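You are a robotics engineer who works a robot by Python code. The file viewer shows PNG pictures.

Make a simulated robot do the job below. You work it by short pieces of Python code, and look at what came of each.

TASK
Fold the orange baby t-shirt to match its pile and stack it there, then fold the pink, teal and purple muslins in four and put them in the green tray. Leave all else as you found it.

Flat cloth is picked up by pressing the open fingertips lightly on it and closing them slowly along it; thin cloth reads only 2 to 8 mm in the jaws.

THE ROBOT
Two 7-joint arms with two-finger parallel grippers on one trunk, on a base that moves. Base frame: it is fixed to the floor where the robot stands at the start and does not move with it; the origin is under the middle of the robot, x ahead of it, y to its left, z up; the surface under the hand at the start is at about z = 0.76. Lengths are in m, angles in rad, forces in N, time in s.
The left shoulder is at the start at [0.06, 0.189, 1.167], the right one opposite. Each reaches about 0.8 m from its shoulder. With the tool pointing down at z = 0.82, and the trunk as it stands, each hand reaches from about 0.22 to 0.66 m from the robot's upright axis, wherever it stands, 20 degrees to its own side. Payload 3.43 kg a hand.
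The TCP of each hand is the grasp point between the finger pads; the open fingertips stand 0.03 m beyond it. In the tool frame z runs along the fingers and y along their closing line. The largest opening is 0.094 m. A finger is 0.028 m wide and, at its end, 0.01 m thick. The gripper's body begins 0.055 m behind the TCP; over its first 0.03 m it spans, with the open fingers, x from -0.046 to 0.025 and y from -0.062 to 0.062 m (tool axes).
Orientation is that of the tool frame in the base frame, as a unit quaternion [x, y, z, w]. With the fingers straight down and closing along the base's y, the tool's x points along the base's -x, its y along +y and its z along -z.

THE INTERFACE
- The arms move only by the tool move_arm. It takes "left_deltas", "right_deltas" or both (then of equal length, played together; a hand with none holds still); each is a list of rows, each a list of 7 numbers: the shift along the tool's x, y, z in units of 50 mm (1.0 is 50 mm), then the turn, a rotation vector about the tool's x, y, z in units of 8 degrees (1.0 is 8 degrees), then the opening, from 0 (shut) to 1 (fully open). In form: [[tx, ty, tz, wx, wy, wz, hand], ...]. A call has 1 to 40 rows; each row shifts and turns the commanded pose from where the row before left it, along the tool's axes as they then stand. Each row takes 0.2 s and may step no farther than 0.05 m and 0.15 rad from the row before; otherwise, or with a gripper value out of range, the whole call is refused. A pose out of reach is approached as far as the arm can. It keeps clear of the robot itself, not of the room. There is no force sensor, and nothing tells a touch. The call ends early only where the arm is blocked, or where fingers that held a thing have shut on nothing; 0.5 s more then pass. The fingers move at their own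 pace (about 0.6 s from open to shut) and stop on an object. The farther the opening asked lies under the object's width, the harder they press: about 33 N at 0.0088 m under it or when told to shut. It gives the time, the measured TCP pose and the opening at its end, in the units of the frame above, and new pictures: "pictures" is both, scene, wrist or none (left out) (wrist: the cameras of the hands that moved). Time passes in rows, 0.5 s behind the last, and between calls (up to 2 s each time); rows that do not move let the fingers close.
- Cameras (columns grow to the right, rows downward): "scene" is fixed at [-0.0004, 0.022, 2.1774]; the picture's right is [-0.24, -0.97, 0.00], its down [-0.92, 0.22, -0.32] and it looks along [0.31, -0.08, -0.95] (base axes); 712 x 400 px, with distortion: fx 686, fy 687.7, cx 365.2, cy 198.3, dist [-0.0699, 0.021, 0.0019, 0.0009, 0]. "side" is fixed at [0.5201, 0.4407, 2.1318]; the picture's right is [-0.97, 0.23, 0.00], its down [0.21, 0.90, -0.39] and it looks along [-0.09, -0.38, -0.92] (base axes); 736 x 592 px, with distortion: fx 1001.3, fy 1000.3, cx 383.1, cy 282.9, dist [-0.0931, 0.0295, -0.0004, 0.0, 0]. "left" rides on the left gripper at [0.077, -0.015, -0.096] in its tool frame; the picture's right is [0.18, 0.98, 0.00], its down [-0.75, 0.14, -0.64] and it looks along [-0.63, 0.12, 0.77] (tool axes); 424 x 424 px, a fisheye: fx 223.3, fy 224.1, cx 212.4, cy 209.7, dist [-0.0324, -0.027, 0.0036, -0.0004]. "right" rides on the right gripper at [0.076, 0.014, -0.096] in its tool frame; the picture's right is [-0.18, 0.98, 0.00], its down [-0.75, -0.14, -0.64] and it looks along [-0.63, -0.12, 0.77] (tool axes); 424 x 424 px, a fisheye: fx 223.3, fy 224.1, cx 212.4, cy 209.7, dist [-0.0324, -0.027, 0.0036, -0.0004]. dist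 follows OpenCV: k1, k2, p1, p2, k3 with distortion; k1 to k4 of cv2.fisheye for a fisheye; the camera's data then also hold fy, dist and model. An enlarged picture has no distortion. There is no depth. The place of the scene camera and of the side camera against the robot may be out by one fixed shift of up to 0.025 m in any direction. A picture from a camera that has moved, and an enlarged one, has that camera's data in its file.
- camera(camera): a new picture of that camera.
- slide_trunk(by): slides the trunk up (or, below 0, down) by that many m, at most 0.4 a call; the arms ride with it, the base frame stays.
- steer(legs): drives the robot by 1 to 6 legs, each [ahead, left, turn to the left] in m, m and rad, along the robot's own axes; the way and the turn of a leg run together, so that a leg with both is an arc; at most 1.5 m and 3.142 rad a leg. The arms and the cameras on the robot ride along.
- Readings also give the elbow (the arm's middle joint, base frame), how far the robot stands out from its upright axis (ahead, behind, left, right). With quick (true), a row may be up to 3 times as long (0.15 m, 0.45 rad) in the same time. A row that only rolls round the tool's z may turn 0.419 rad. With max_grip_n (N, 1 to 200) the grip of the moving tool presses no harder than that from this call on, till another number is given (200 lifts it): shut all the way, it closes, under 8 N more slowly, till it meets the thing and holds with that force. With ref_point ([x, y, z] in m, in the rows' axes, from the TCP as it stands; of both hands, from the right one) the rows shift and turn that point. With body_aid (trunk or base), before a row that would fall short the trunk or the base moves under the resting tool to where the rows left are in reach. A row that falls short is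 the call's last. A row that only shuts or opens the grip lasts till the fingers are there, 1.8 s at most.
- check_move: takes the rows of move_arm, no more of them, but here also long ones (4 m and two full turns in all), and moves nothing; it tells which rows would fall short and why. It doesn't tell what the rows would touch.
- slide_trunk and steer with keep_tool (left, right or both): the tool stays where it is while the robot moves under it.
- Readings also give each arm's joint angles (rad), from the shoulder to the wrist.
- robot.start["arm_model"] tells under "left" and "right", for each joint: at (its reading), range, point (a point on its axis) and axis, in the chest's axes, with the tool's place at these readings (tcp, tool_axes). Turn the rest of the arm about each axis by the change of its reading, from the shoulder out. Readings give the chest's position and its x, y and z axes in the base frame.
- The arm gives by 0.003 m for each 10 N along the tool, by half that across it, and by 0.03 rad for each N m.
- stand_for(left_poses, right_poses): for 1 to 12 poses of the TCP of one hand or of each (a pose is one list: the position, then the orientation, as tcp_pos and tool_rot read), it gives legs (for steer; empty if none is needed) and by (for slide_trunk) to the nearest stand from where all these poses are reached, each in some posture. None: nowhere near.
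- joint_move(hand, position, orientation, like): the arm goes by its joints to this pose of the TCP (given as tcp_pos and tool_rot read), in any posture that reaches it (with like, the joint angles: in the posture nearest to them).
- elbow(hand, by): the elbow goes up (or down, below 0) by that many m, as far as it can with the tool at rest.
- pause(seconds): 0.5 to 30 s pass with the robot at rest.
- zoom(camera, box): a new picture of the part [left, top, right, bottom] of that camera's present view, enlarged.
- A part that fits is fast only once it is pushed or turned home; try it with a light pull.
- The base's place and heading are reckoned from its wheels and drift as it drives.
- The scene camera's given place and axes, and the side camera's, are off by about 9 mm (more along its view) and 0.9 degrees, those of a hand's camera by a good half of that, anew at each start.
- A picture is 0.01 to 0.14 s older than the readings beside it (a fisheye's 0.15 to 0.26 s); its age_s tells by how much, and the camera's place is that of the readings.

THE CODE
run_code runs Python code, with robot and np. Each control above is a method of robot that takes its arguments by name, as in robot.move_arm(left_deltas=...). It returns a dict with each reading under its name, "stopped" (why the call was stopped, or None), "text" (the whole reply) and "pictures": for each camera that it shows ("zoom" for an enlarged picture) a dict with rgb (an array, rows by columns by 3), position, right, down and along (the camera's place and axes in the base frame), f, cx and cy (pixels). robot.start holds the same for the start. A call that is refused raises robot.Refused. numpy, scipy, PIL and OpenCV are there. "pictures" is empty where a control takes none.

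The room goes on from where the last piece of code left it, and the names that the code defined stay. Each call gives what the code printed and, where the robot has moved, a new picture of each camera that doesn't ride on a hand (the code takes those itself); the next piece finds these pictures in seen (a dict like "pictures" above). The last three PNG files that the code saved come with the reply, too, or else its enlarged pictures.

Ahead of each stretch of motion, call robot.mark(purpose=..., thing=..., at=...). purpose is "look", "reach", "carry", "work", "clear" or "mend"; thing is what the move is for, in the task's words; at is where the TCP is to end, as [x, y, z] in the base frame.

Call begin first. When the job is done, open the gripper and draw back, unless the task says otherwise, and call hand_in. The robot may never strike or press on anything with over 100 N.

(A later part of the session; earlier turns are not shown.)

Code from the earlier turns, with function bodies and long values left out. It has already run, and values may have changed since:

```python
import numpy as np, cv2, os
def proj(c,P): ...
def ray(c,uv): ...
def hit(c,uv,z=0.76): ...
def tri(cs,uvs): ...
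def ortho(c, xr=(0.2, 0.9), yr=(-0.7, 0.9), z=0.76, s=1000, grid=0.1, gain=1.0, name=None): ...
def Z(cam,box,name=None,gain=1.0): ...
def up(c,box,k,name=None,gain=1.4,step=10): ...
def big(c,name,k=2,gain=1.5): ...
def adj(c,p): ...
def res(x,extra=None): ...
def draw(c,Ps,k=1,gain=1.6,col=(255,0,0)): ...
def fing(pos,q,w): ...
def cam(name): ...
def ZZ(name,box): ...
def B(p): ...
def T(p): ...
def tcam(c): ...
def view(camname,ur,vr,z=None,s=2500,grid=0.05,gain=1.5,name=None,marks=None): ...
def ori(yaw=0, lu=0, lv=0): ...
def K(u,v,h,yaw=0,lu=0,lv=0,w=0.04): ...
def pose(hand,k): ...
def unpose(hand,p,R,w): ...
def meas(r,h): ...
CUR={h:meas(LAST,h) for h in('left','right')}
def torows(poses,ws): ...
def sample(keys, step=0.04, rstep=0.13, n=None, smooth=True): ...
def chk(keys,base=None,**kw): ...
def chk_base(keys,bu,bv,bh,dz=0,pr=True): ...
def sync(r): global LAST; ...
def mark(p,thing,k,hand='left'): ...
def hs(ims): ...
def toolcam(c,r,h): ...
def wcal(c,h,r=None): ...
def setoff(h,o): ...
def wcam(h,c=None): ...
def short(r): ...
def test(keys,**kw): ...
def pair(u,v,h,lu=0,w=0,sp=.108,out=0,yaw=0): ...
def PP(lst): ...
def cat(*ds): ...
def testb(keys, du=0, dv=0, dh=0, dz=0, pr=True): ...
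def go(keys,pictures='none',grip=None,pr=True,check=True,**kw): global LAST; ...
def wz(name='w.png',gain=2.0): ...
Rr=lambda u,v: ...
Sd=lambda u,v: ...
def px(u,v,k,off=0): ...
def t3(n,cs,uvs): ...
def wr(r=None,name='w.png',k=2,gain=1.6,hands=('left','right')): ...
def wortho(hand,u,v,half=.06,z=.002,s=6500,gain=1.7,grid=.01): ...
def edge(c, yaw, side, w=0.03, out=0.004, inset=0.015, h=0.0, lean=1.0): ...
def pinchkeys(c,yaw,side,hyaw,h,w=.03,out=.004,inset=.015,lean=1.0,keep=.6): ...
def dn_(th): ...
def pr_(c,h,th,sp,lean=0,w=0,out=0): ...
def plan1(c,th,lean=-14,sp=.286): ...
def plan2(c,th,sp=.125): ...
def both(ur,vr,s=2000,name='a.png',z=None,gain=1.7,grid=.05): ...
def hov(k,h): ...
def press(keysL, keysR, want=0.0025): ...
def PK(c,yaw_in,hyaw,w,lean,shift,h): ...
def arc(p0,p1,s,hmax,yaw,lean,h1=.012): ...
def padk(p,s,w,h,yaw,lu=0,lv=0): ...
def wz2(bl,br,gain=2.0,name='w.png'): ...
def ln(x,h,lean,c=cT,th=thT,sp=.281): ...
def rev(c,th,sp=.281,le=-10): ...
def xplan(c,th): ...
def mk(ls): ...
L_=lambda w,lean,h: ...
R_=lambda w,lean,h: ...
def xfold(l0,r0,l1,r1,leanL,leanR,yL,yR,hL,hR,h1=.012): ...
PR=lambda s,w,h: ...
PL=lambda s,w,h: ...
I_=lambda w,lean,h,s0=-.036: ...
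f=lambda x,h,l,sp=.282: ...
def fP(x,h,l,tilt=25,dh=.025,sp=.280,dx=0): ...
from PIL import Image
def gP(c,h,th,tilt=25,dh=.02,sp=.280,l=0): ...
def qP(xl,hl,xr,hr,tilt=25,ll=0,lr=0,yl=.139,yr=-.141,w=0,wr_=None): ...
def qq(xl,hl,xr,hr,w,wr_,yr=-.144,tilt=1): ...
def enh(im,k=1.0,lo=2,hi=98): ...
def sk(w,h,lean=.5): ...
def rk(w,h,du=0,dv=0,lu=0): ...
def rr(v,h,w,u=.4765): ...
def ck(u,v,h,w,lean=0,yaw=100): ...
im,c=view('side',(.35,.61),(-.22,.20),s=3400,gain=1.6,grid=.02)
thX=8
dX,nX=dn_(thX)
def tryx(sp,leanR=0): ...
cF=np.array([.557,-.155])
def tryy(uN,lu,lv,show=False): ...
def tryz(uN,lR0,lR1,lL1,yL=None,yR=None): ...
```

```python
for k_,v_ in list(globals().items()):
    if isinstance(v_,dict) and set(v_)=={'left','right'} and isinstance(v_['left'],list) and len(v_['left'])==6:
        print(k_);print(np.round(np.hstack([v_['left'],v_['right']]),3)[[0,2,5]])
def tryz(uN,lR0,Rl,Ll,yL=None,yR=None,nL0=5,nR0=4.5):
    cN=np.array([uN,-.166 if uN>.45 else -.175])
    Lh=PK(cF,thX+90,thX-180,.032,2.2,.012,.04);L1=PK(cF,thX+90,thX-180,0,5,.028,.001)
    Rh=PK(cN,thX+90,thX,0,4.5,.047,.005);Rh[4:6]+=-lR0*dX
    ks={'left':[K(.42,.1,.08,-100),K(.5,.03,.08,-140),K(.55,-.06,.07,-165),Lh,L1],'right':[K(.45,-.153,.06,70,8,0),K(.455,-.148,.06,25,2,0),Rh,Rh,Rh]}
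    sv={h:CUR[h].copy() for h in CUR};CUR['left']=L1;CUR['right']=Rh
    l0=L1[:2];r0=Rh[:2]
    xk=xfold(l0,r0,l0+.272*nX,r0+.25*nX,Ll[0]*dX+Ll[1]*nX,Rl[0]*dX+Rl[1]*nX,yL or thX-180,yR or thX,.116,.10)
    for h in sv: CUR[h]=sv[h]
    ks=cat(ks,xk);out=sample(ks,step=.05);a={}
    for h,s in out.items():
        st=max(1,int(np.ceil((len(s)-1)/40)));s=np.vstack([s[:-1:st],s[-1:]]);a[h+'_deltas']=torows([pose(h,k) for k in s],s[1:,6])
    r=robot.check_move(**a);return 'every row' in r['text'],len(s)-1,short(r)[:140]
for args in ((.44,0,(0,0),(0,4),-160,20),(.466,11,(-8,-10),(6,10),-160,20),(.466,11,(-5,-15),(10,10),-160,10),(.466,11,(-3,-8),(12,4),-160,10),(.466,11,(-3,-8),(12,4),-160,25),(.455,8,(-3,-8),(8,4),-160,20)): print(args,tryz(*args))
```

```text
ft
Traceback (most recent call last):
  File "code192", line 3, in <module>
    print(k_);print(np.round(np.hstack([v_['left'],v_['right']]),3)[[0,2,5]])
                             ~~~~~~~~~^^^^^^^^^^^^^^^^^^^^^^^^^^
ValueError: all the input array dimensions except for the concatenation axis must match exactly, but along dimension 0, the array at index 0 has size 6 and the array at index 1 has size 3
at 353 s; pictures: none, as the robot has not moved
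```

```python
for k_,v_ in list(globals().items()):
    if isinstance(v_,dict) and set(v_)=={'left','right'} and isinstance(v_['left'],list) and len(v_['left'])==6 and len(v_['right'])==6:
        print(k_);print(np.round(np.hstack([v_['left'],v_['right']]),3)[[0,2,5]])
def tryz(uN,lR0,Rl,Ll,yL=None,yR=None,nL0=5,nR0=4.5):
    cN=np.array([uN,-.166 if uN>.45 else -.175])
    Lh=PK(cF,thX+90,thX-180,.032,2.2,.012,.04);L1=PK(cF,thX+90,thX-180,0,5,.028,.001)
    Rh=PK(cN,thX+90,thX,0,4.5,.047,.005);Rh[4:6]+=-lR0*dX
    ks={'left':[K(.42,.1,.08,-100),K(.5,.03,.08,-140),K(.55,-.06,.07,-165),Lh,L1],'right':[K(.45,-.153,.06,70,8,0),K(.455,-.148,.06,25,2,0),Rh,Rh,Rh]}
    sv={h:CUR[h].copy() for h in CUR};CUR['left']=L1;CUR['right']=Rh
    l0=L1[:2];r0=Rh[:2]
    xk=xfold(l0,r0,l0+.272*nX,r0+.25*nX,Ll[0]*dX+Ll[1]*nX,Rl[0]*dX+Rl[1]*nX,yL or thX-180,yR or thX,.116,.10)
    for h in sv: CUR[h]=sv[h]
    ks=cat(ks,xk);out=sample(ks,step=.05);a={}
    for h,s in out.items():
        st=max(1,int(np.ceil((len(s)-1)/40)));s=np.vstack([s[:-1:st],s[-1:]]);a[h+'_deltas']=torows([pose(h,k) for k in s],s[1:,6])
    r=robot.check_move(**a);return 'every row' in r['text'],len(s)-1,short(r)[:140]
for args in ((.44,0,(0,0),(0,4),-160,20),(.466,11,(-8,-10),(6,10),-160,20),(.466,11,(-5,-15),(10,10),-160,10),(.466,11,(-3,-8),(12,4),-160,10),(.466,11,(-3,-8),(12,4),-160,25),(.455,8,(-3,-8),(8,4),-160,20)): print(args,tryz(*args))
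```

```text
p3
[[  0.4    -0.011   0.09  -90.     -3.      0.      0.      0.4    -0.117   0.09   90.     -3.      0.      0.   ]
 [  0.495  -0.322   0.215 -90.     -8.      0.      0.      0.495  -0.428   0.215  90.     -8.      0.      0.   ]
 [  0.36   -0.322   0.13  -90.    -11.      0.      0.03    0.36   -0.428   0.13   90.    -11.      0.      0.03 ]]
kk
[[   0.564   -0.1      0.031 -149.759    2.189   -3.642    0.       0.471   -0.142    0.028   37.6      2.719   -3.357    0.   ]
 [   0.499    0.011    0.116 -147.       1.14     0.02     0.       0.413   -0.047    0.1     33.       1.416   -1.749    0.   ]
 [   0.428    0.132    0.012 -147.       0.       4.       0.       0.349    0.056    0.012   33.       0.       0.       0.   ]]
(0.44, 0, (0, 0), (0, 4), -160, 20) (False, 30, 'left hand would fall short: row 19, 22 (row 19: the arm would meet the other arm; short by 0.004 m and 0.0 rad')
(0.466, 11, (-8, -10), (6, 10), -160, 20) (False, 30, 'left hand would fall short: row 30 (row 30: joint 4, 6, 7 at its end (1 is at the shoulder); short by 0.028 m and 0.035 rad')
(0.466, 11, (-5, -15), (10, 10), -160, 10) (False, 30, 'left hand would fall short: row 30 (row 30: joint 6, 7 at its end (1 is at the shoulder); short by 0.03 m and 0.035 rad')
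(0.466, 11, (-3, -8), (12, 4), -160, 10) (True, 30, 'every row is in reach')
(0.466, 11, (-3, -8), (12, 4), -160, 25) (True, 30, 'every row is in reach')
(0.455, 8, (-3, -8), (8, 4), -160, 20) (True, 30, 'every row is in reach')
at 353 s; pictures: scene, side
```

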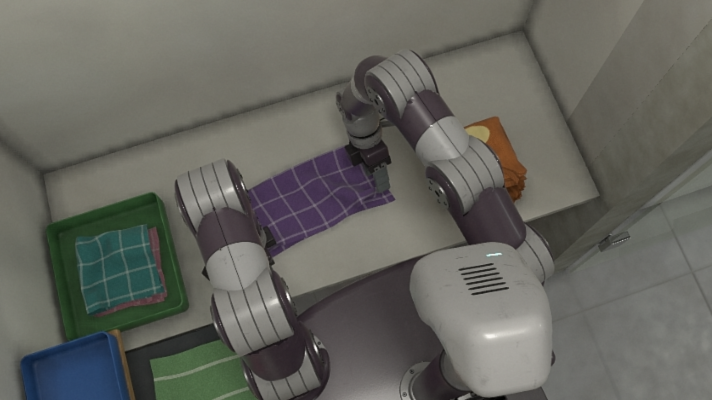

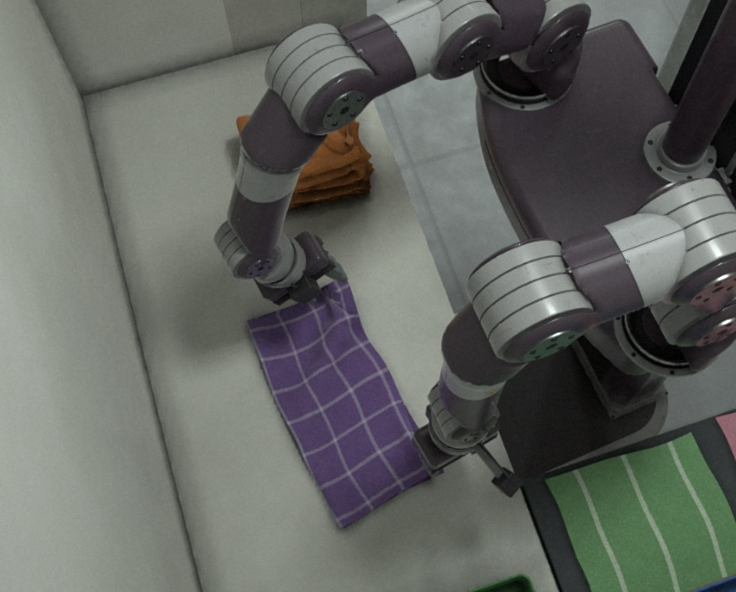

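```python
thN=14;cN=np.array([.464,-.169])
Rh=PK(cN,thN+90,thN,.041,1.8,.0265,.03)
ks={'left':[K(.40,.115,.075,-95,0,0,.04),K(.46,.07,.08,-125,0,0,.034),K(.51,.03,.075,-148,0,0,.032)],'right':[K(.455,-.15,.06,70,9,0,.043),K(.457,-.146,.055,30,2,0,.041),Rh]}
print(test(ks))
mark('reach','purple muslin',PK(cN,thN+90,thN,.041,1.8,.0265,0),'right')
go(ks,step=.03)
b=big(Z('right',[110,100,320,290]),None,2,2.2)
im=wortho('right',.465,-.145,half=.05,s=8400,z=.001,gain=2.2)
Image.fromarray(hs([b,im])).save('w.png')
```

```text
True
left 15 rows; meas [   0.5105    0.0317    0.0737 -147.8588    0.0848    0.1382    0.0324] err mm [ 0.5  1.7 -1.3]
right 15 rows; meas [ 0.4577 -0.1441  0.0295 14.0261 -0.0084 -1.3797  0.0421] err mm [ 0.1 -0.9 -0.5]
at 356 s; pictures: scene, side, w.png
```

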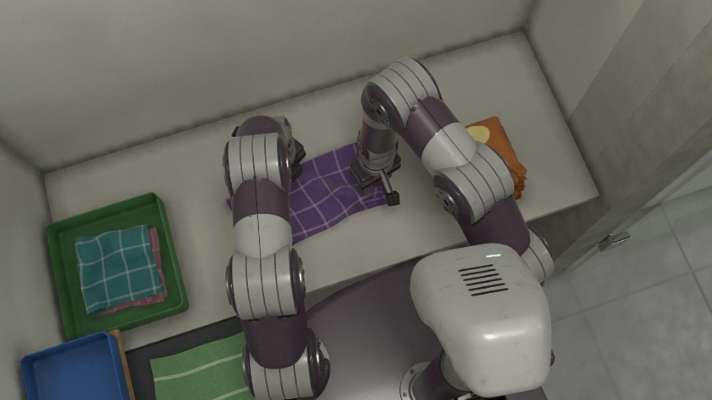

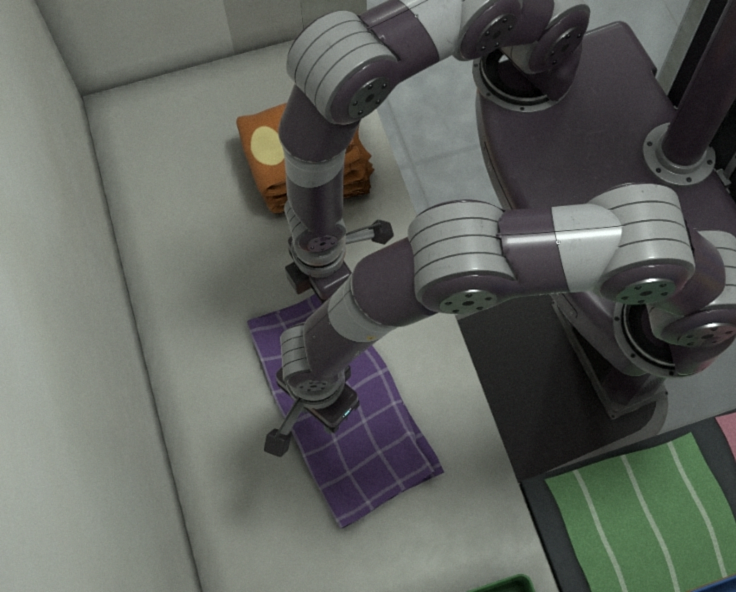

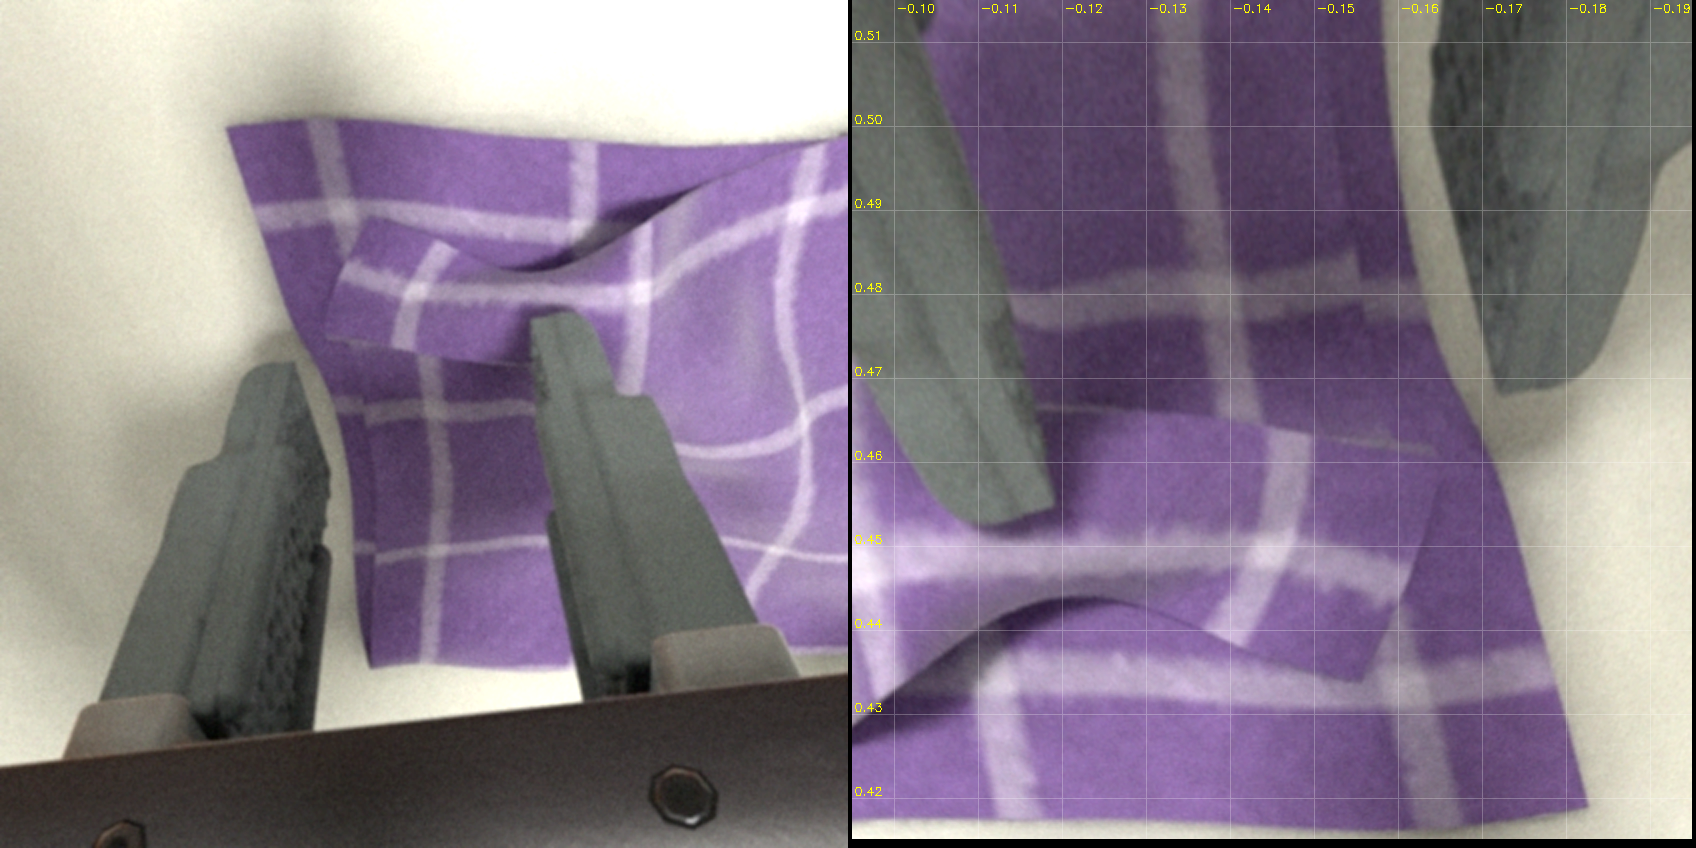

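```python
thN=6;cN=np.array([.4725,-.1662])
def nk(w,lean,h): return PK(cN,thN+90,thN,w,lean,.047-w/2,h)
go({'right':[nk(.041,1.8,.02),nk(.041,1.8,.005),nk(.041,1.8,-.0045)]},step=.012,n=[0,0,2])
a=big(Z('right',[130,110,300,250]),None,1.8,2.2)
go({'right':[nk(.029,2.25,-.0045)]},n=[3])
b=big(Z('right',[130,110,300,250]),None,1.8,2.2)
Image.fromarray(hs([a,b])).save('w.png')
```

```text
right 6 rows; meas [ 0.47   -0.1405  0.0003  6.1642 -0.2166 -1.4916  0.0413] err mm [ 0.3 -0.6  4.8]
right 3 rows; meas [ 0.4689 -0.1366  0.0003  6.1642 -0.442  -1.9518  0.0293] err mm [-0.2 -2.7  4.8]
at 359 s; pictures: scene, side, w.png
```

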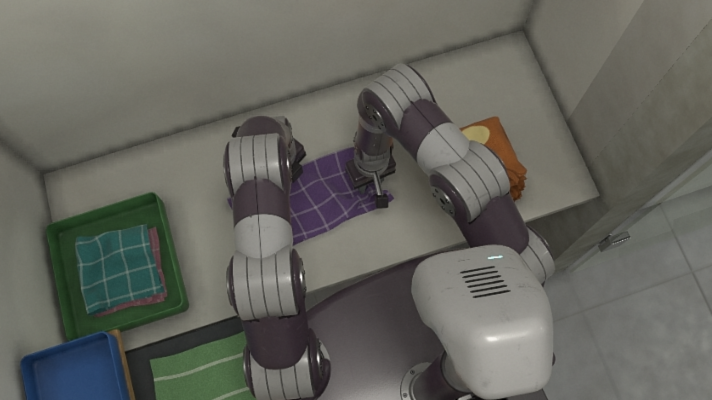

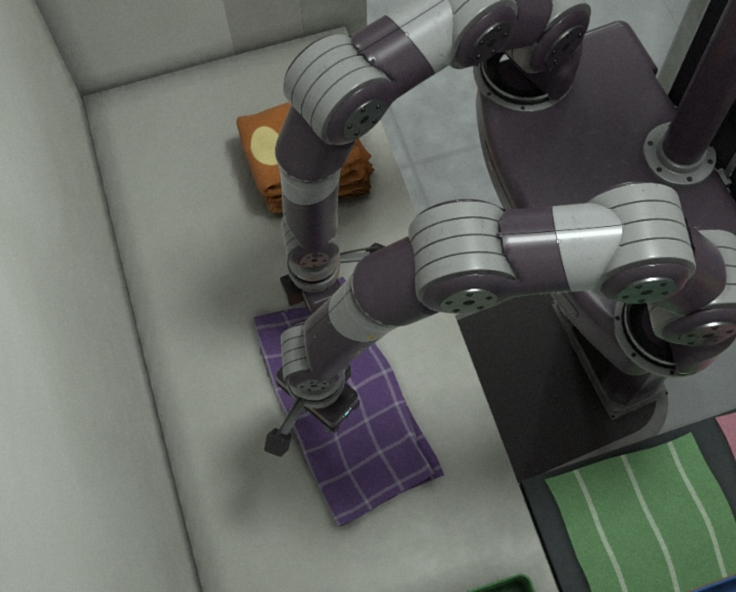

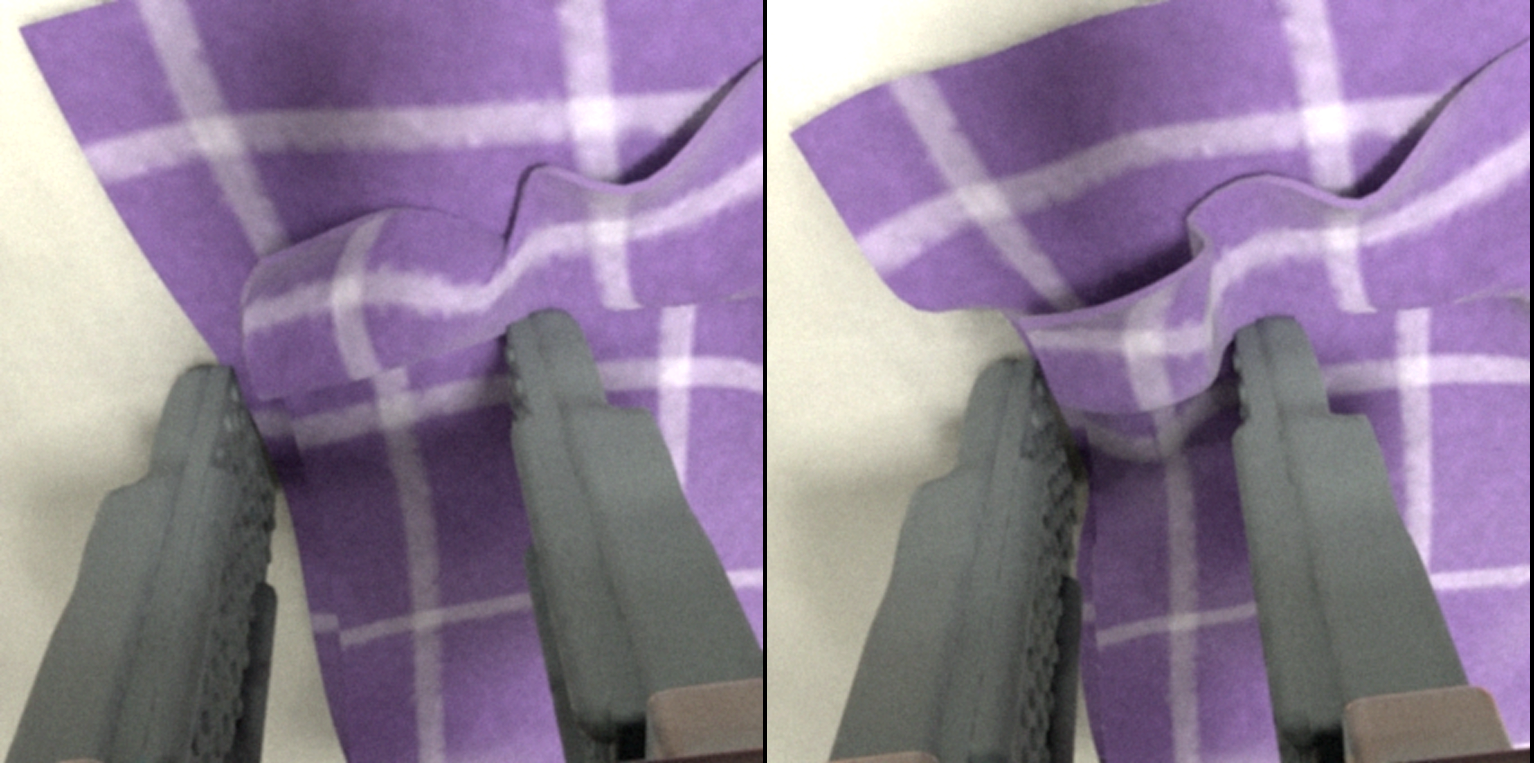

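```python
go({'right':[nk(.016,3.3,-.0038)]},n=[3])
a=big(Z('right',[130,110,300,250]),None,1.8,2.2)
go({'right':[nk(0,4.5,-.0028),nk(0,4.5,-.0028)]},n=[3,1])
b=big(Z('right',[130,110,300,250]),None,1.8,2.2)
Image.fromarray(hs([a,b])).save('w.png')
both((.35,.61),(-.24,.20),s=1900,gain=1.8)
```

```text
right 3 rows; meas [ 0.469  -0.1298  0.0006  5.936  -0.0962 -2.8657  0.0168] err mm [ 0.6 -2.4  4.4]
right 4 rows; meas [ 0.4689 -0.1203  0.0006  5.936   0.1433 -4.4672  0.0039] err mm [ 1.3 -0.8  3.4]
at 361 s; pictures: scene, side, w.png, a.png
```

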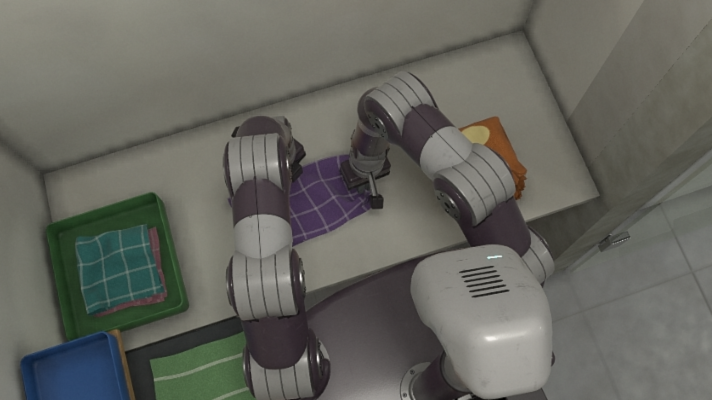

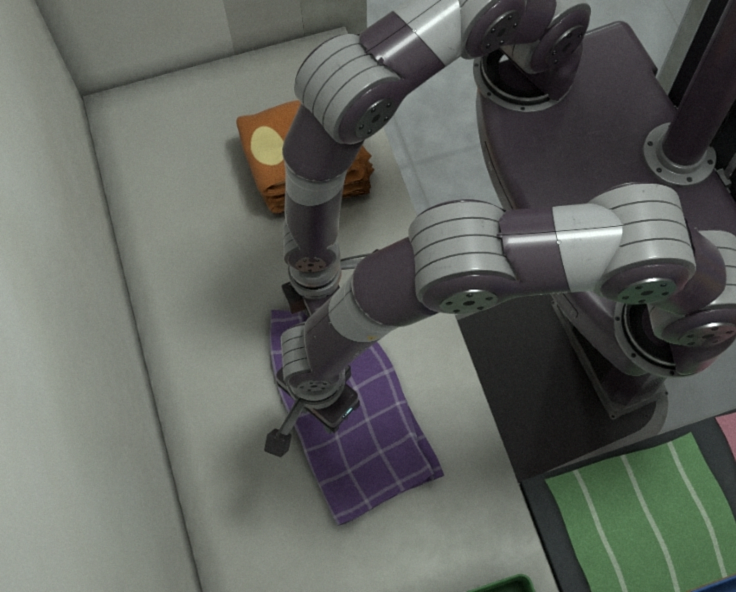

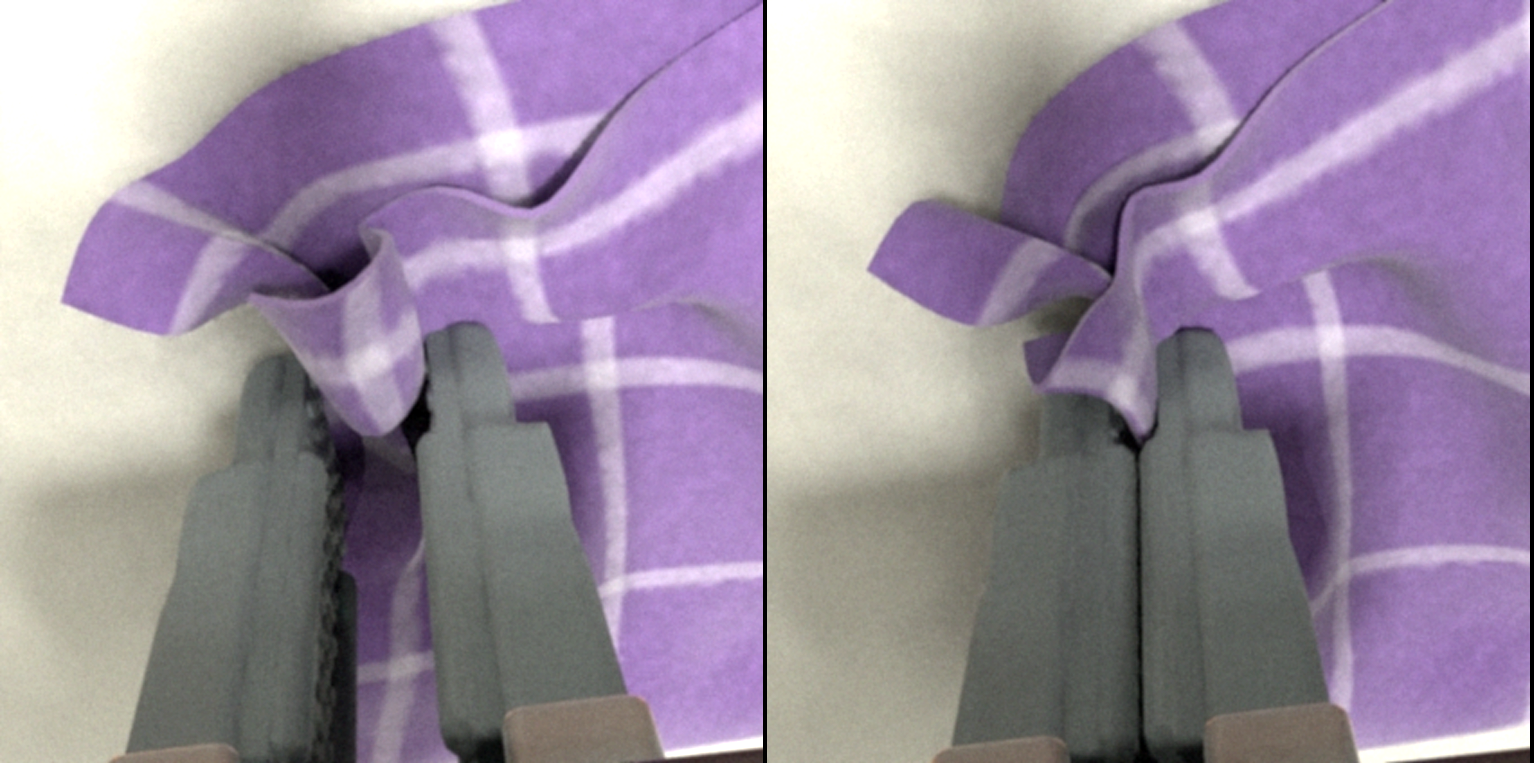

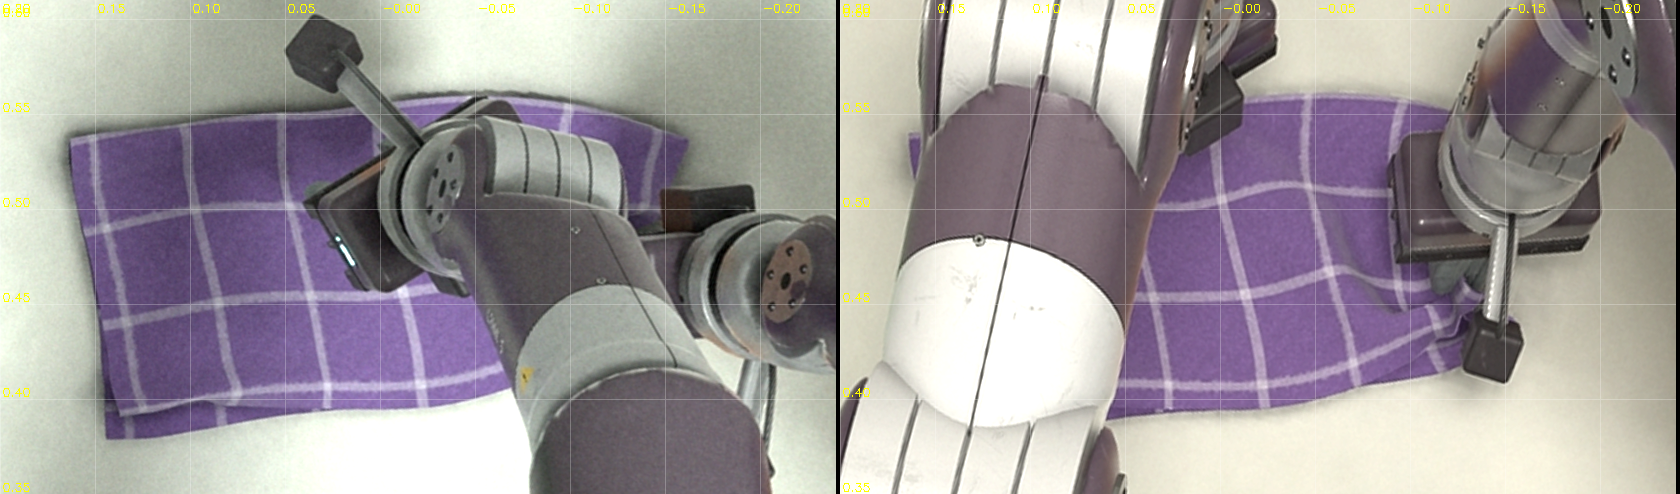

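```python
Image.fromarray(big(cam('left'),None,2,1.7)).save('w.png')
im=wortho('left',.52,-.11,half=.08,s=5000,z=.003,gain=2.0)
im2,c=view('side',(.44,.60),(-.19,-.03),s=5000,gain=1.7,grid=.01)
Image.fromarray(hs([im,im2])).save('a.png')
```

```text
at 361 s; pictures: w.png, a.png
```

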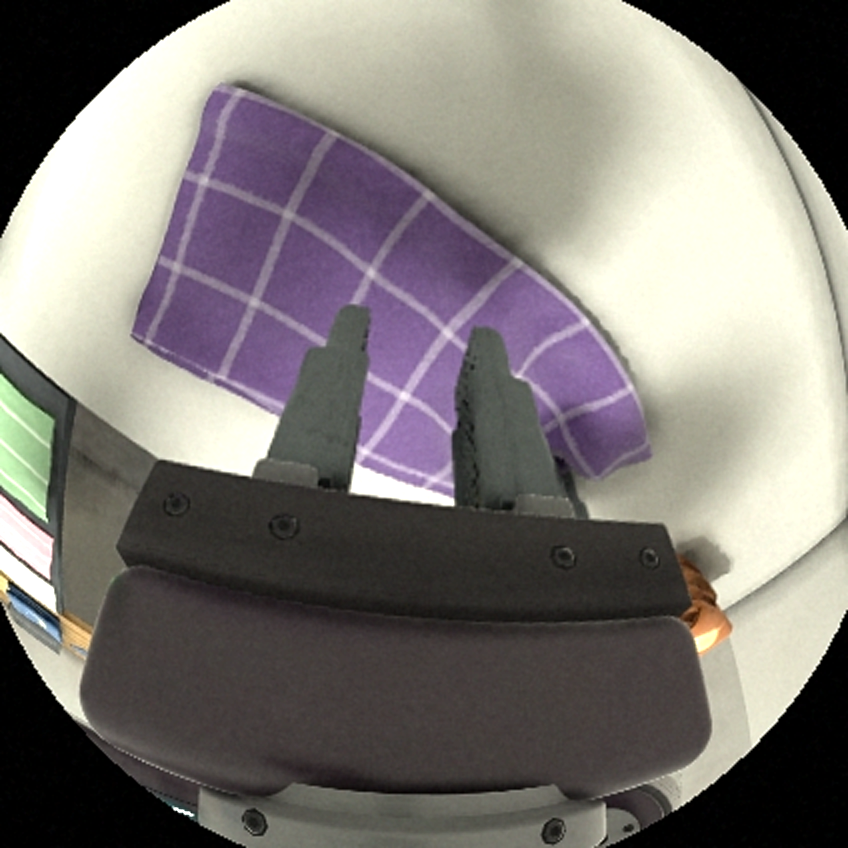

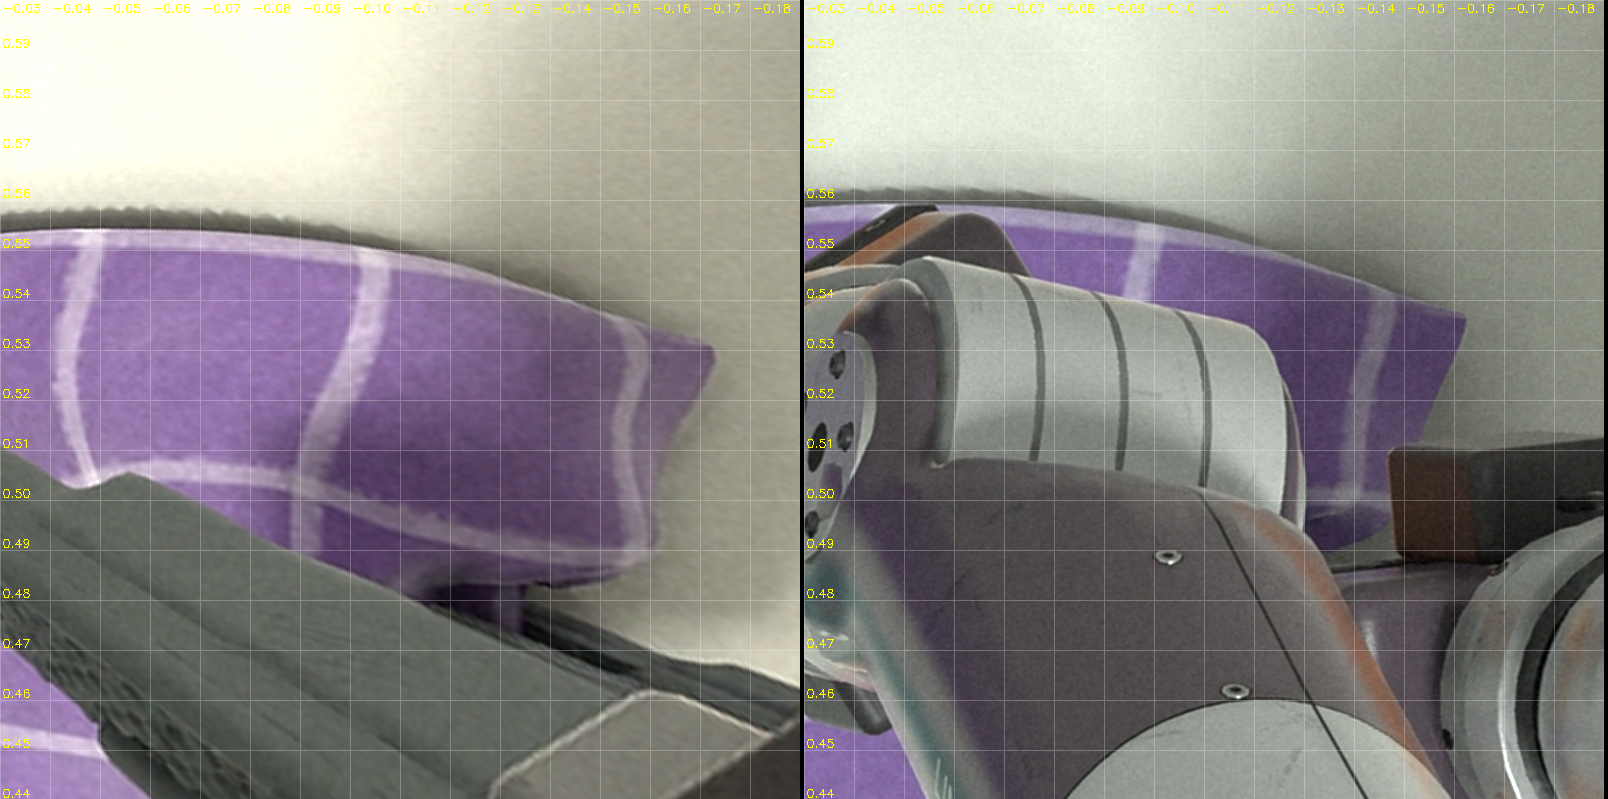

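```python
mark('work','purple muslin',K(.463,-.115,.032,12),'right')
go({'right':[K(.466,-.118,.014,9,-4,-5,0),K(.462,-.115,.032,14,-11,-6,0)]},step=.012)
im=wortho('left',.52,-.11,half=.08,s=5000,z=.003,gain=2.0)
im2,c=view('side',(.44,.60),(-.19,-.03),s=5000,gain=1.7,grid=.01)
Image.fromarray(hs([im,im2])).save('a.png')
wr(None,'w.png')
```

```text
right 4 rows; meas [  0.4622  -0.1158   0.0317  14.1415 -11.1658  -5.9397   0.0035] err mm [ 0.2 -0.8 -0.3]
at 363 s; pictures: scene, side, a.png, w.png
```

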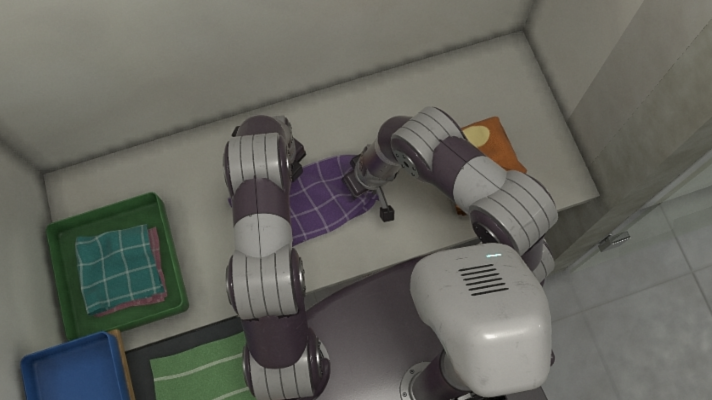

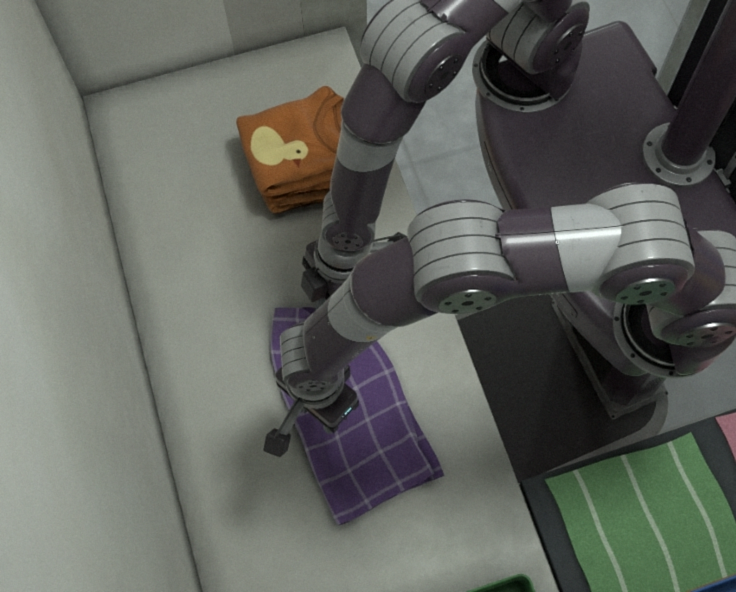

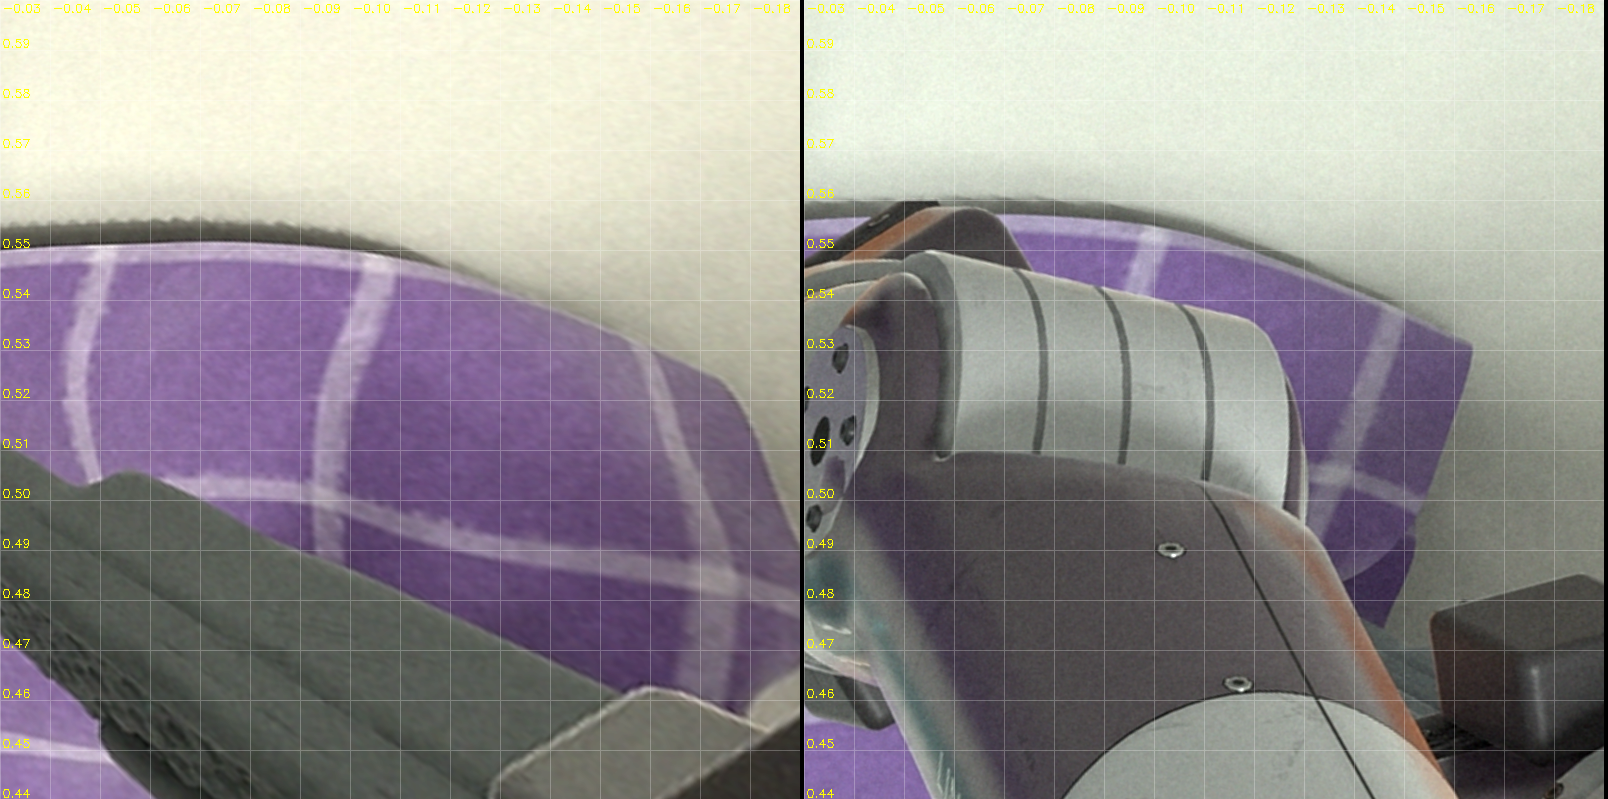

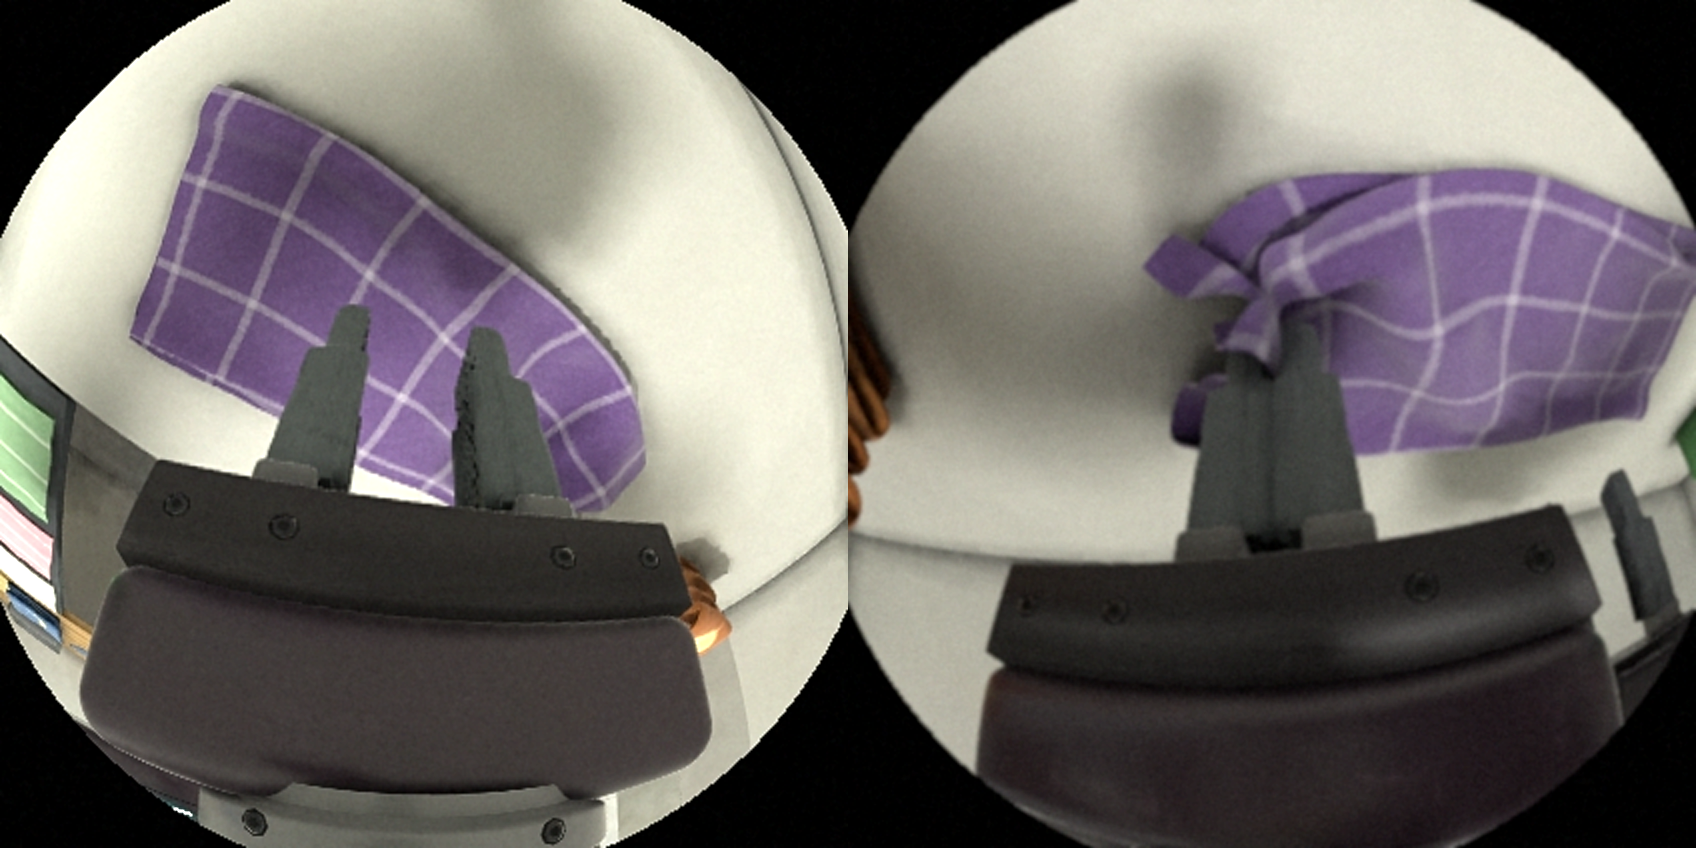

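```python
def chk(ks,step=.03):
    out=sample(ks,step=step);a={}
    for h,s in out.items():
        st=max(1,int(np.ceil((len(s)-1)/40)));s=np.vstack([s[:-1:st],s[-1:]]);a[h+'_deltas']=torows([pose(h,k) for k in s],s[1:,6])
    r=robot.check_move(**a);return 'every row' in r['text'],len(s)-1,short(r)[:130]
def tryw(Rp,Rl,Ll,yaw=-178):
    Rk=K(*Rp,14,*Rl,0)
    ks={'left':[K(.545,-.05,.075,-165,Ll[0]*.6,0,.038),K(.535,-.135,.06,yaw,*Ll,.038),K(.524,-.141,.03,yaw,*Ll,.038),K(.524,-.141,.002,yaw,*Ll,.038),K(.524,-.122,.002,yaw,*Ll,0)],'right':[Rk]*5}
    return chk(ks)
for Rp in ((.462,-.115,.03),(.452,-.118,.022)):
  for Rl,Ll in (((-11,-6),(8,-2)),((-16,-12),(8,-2)),((-22,-14),(5,-2)),((-22,-14),(10,-2)),((-28,-18),(5,-2))): print(Rp,Rl,Ll,tryw(Rp,Rl,Ll))
```

```text
(0.462, -0.115, 0.03) (-11, -6) (8, -2) (True, 10, 'every row is in reach')
(0.462, -0.115, 0.03) (-16, -12) (8, -2) (True, 10, 'every row is in reach')
(0.462, -0.115, 0.03) (-22, -14) (5, -2) (True, 10, 'every row is in reach')
(0.462, -0.115, 0.03) (-22, -14) (10, -2) (True, 10, 'every row is in reach')
(0.462, -0.115, 0.03) (-28, -18) (5, -2) (True, 11, 'every row is in reach')
(0.452, -0.118, 0.022) (-11, -6) (8, -2) (True, 10, 'every row is in reach')
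(0.452, -0.118, 0.022) (-16, -12) (8, -2) (True, 10, 'every row is in reach')
(0.452, -0.118, 0.022) (-22, -14) (5, -2) (True, 10, 'every row is in reach')
(0.452, -0.118, 0.022) (-22, -14) (10, -2) (True, 10, 'every row is in reach')
(0.452, -0.118, 0.022) (-28, -18) (5, -2) (False, 11, 'right hand would fall short: row 3 (row 3: joint 3, 5 at its end (1 is at the shoulder); short by 0.004 m and 0.035 rad')
at 363 s; pictures: scene, side
```

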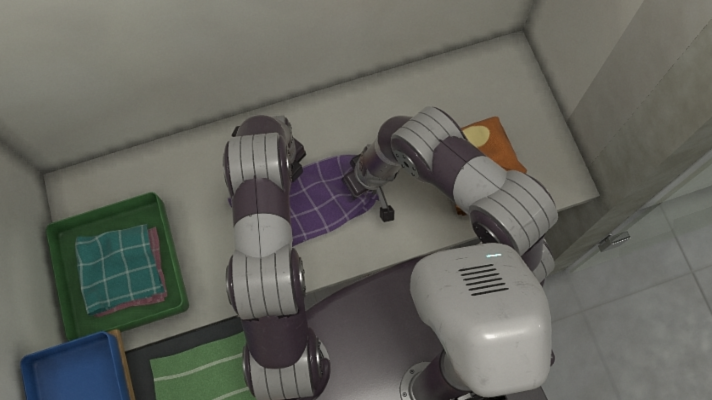

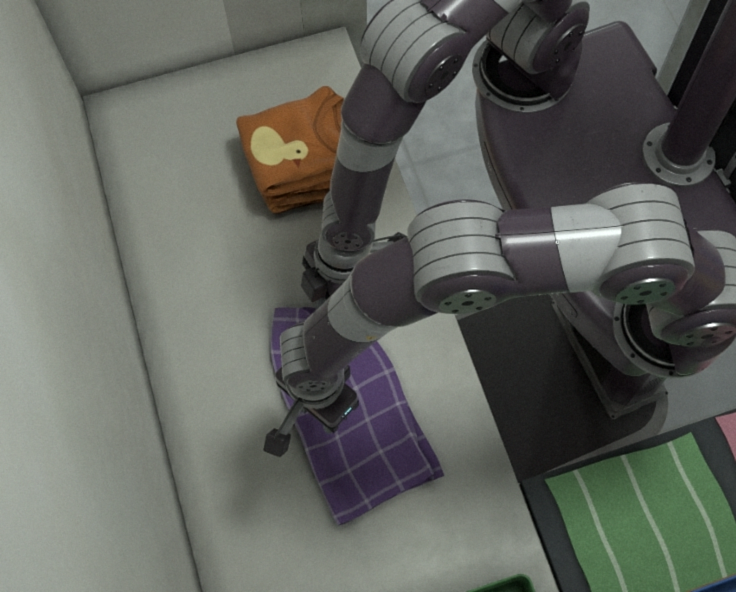

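```python
Rk=K(.455,-.117,.026,14,-20,-13,0)
ks={'left':[K(.545,-.05,.075,-165,6,0,.038),K(.535,-.135,.058,-178,10,-2,.038)],'right':[K(.458,-.116,.029,14,-17,-10,0),Rk]}
mark('reach','purple muslin',K(.524,-.14,.003,-178),'left')
go(ks,step=.03)
im=wortho('left',.52,-.13,half=.06,s=7000,z=.003,gain=2.0)
Image.fromarray(hs([big(Z('left',[110,100,320,290]),None,2,2.0),im])).save('w.png')
print(wcam('left')['position'])
```

```text
left 6 rows; meas [   0.5352   -0.1332    0.0565 -178.1765    9.9262   -2.1296    0.0382] err mm [ 0.2  1.8 -1.5]
right 6 rows; meas [  0.4551  -0.1176   0.0254  13.9944 -20.3075 -13.0269   0.0035] err mm [ 0.1 -0.6 -0.6]
[ 0.6321 -0.1235  0.9323]
at 366 s; pictures: scene, side, w.png
```

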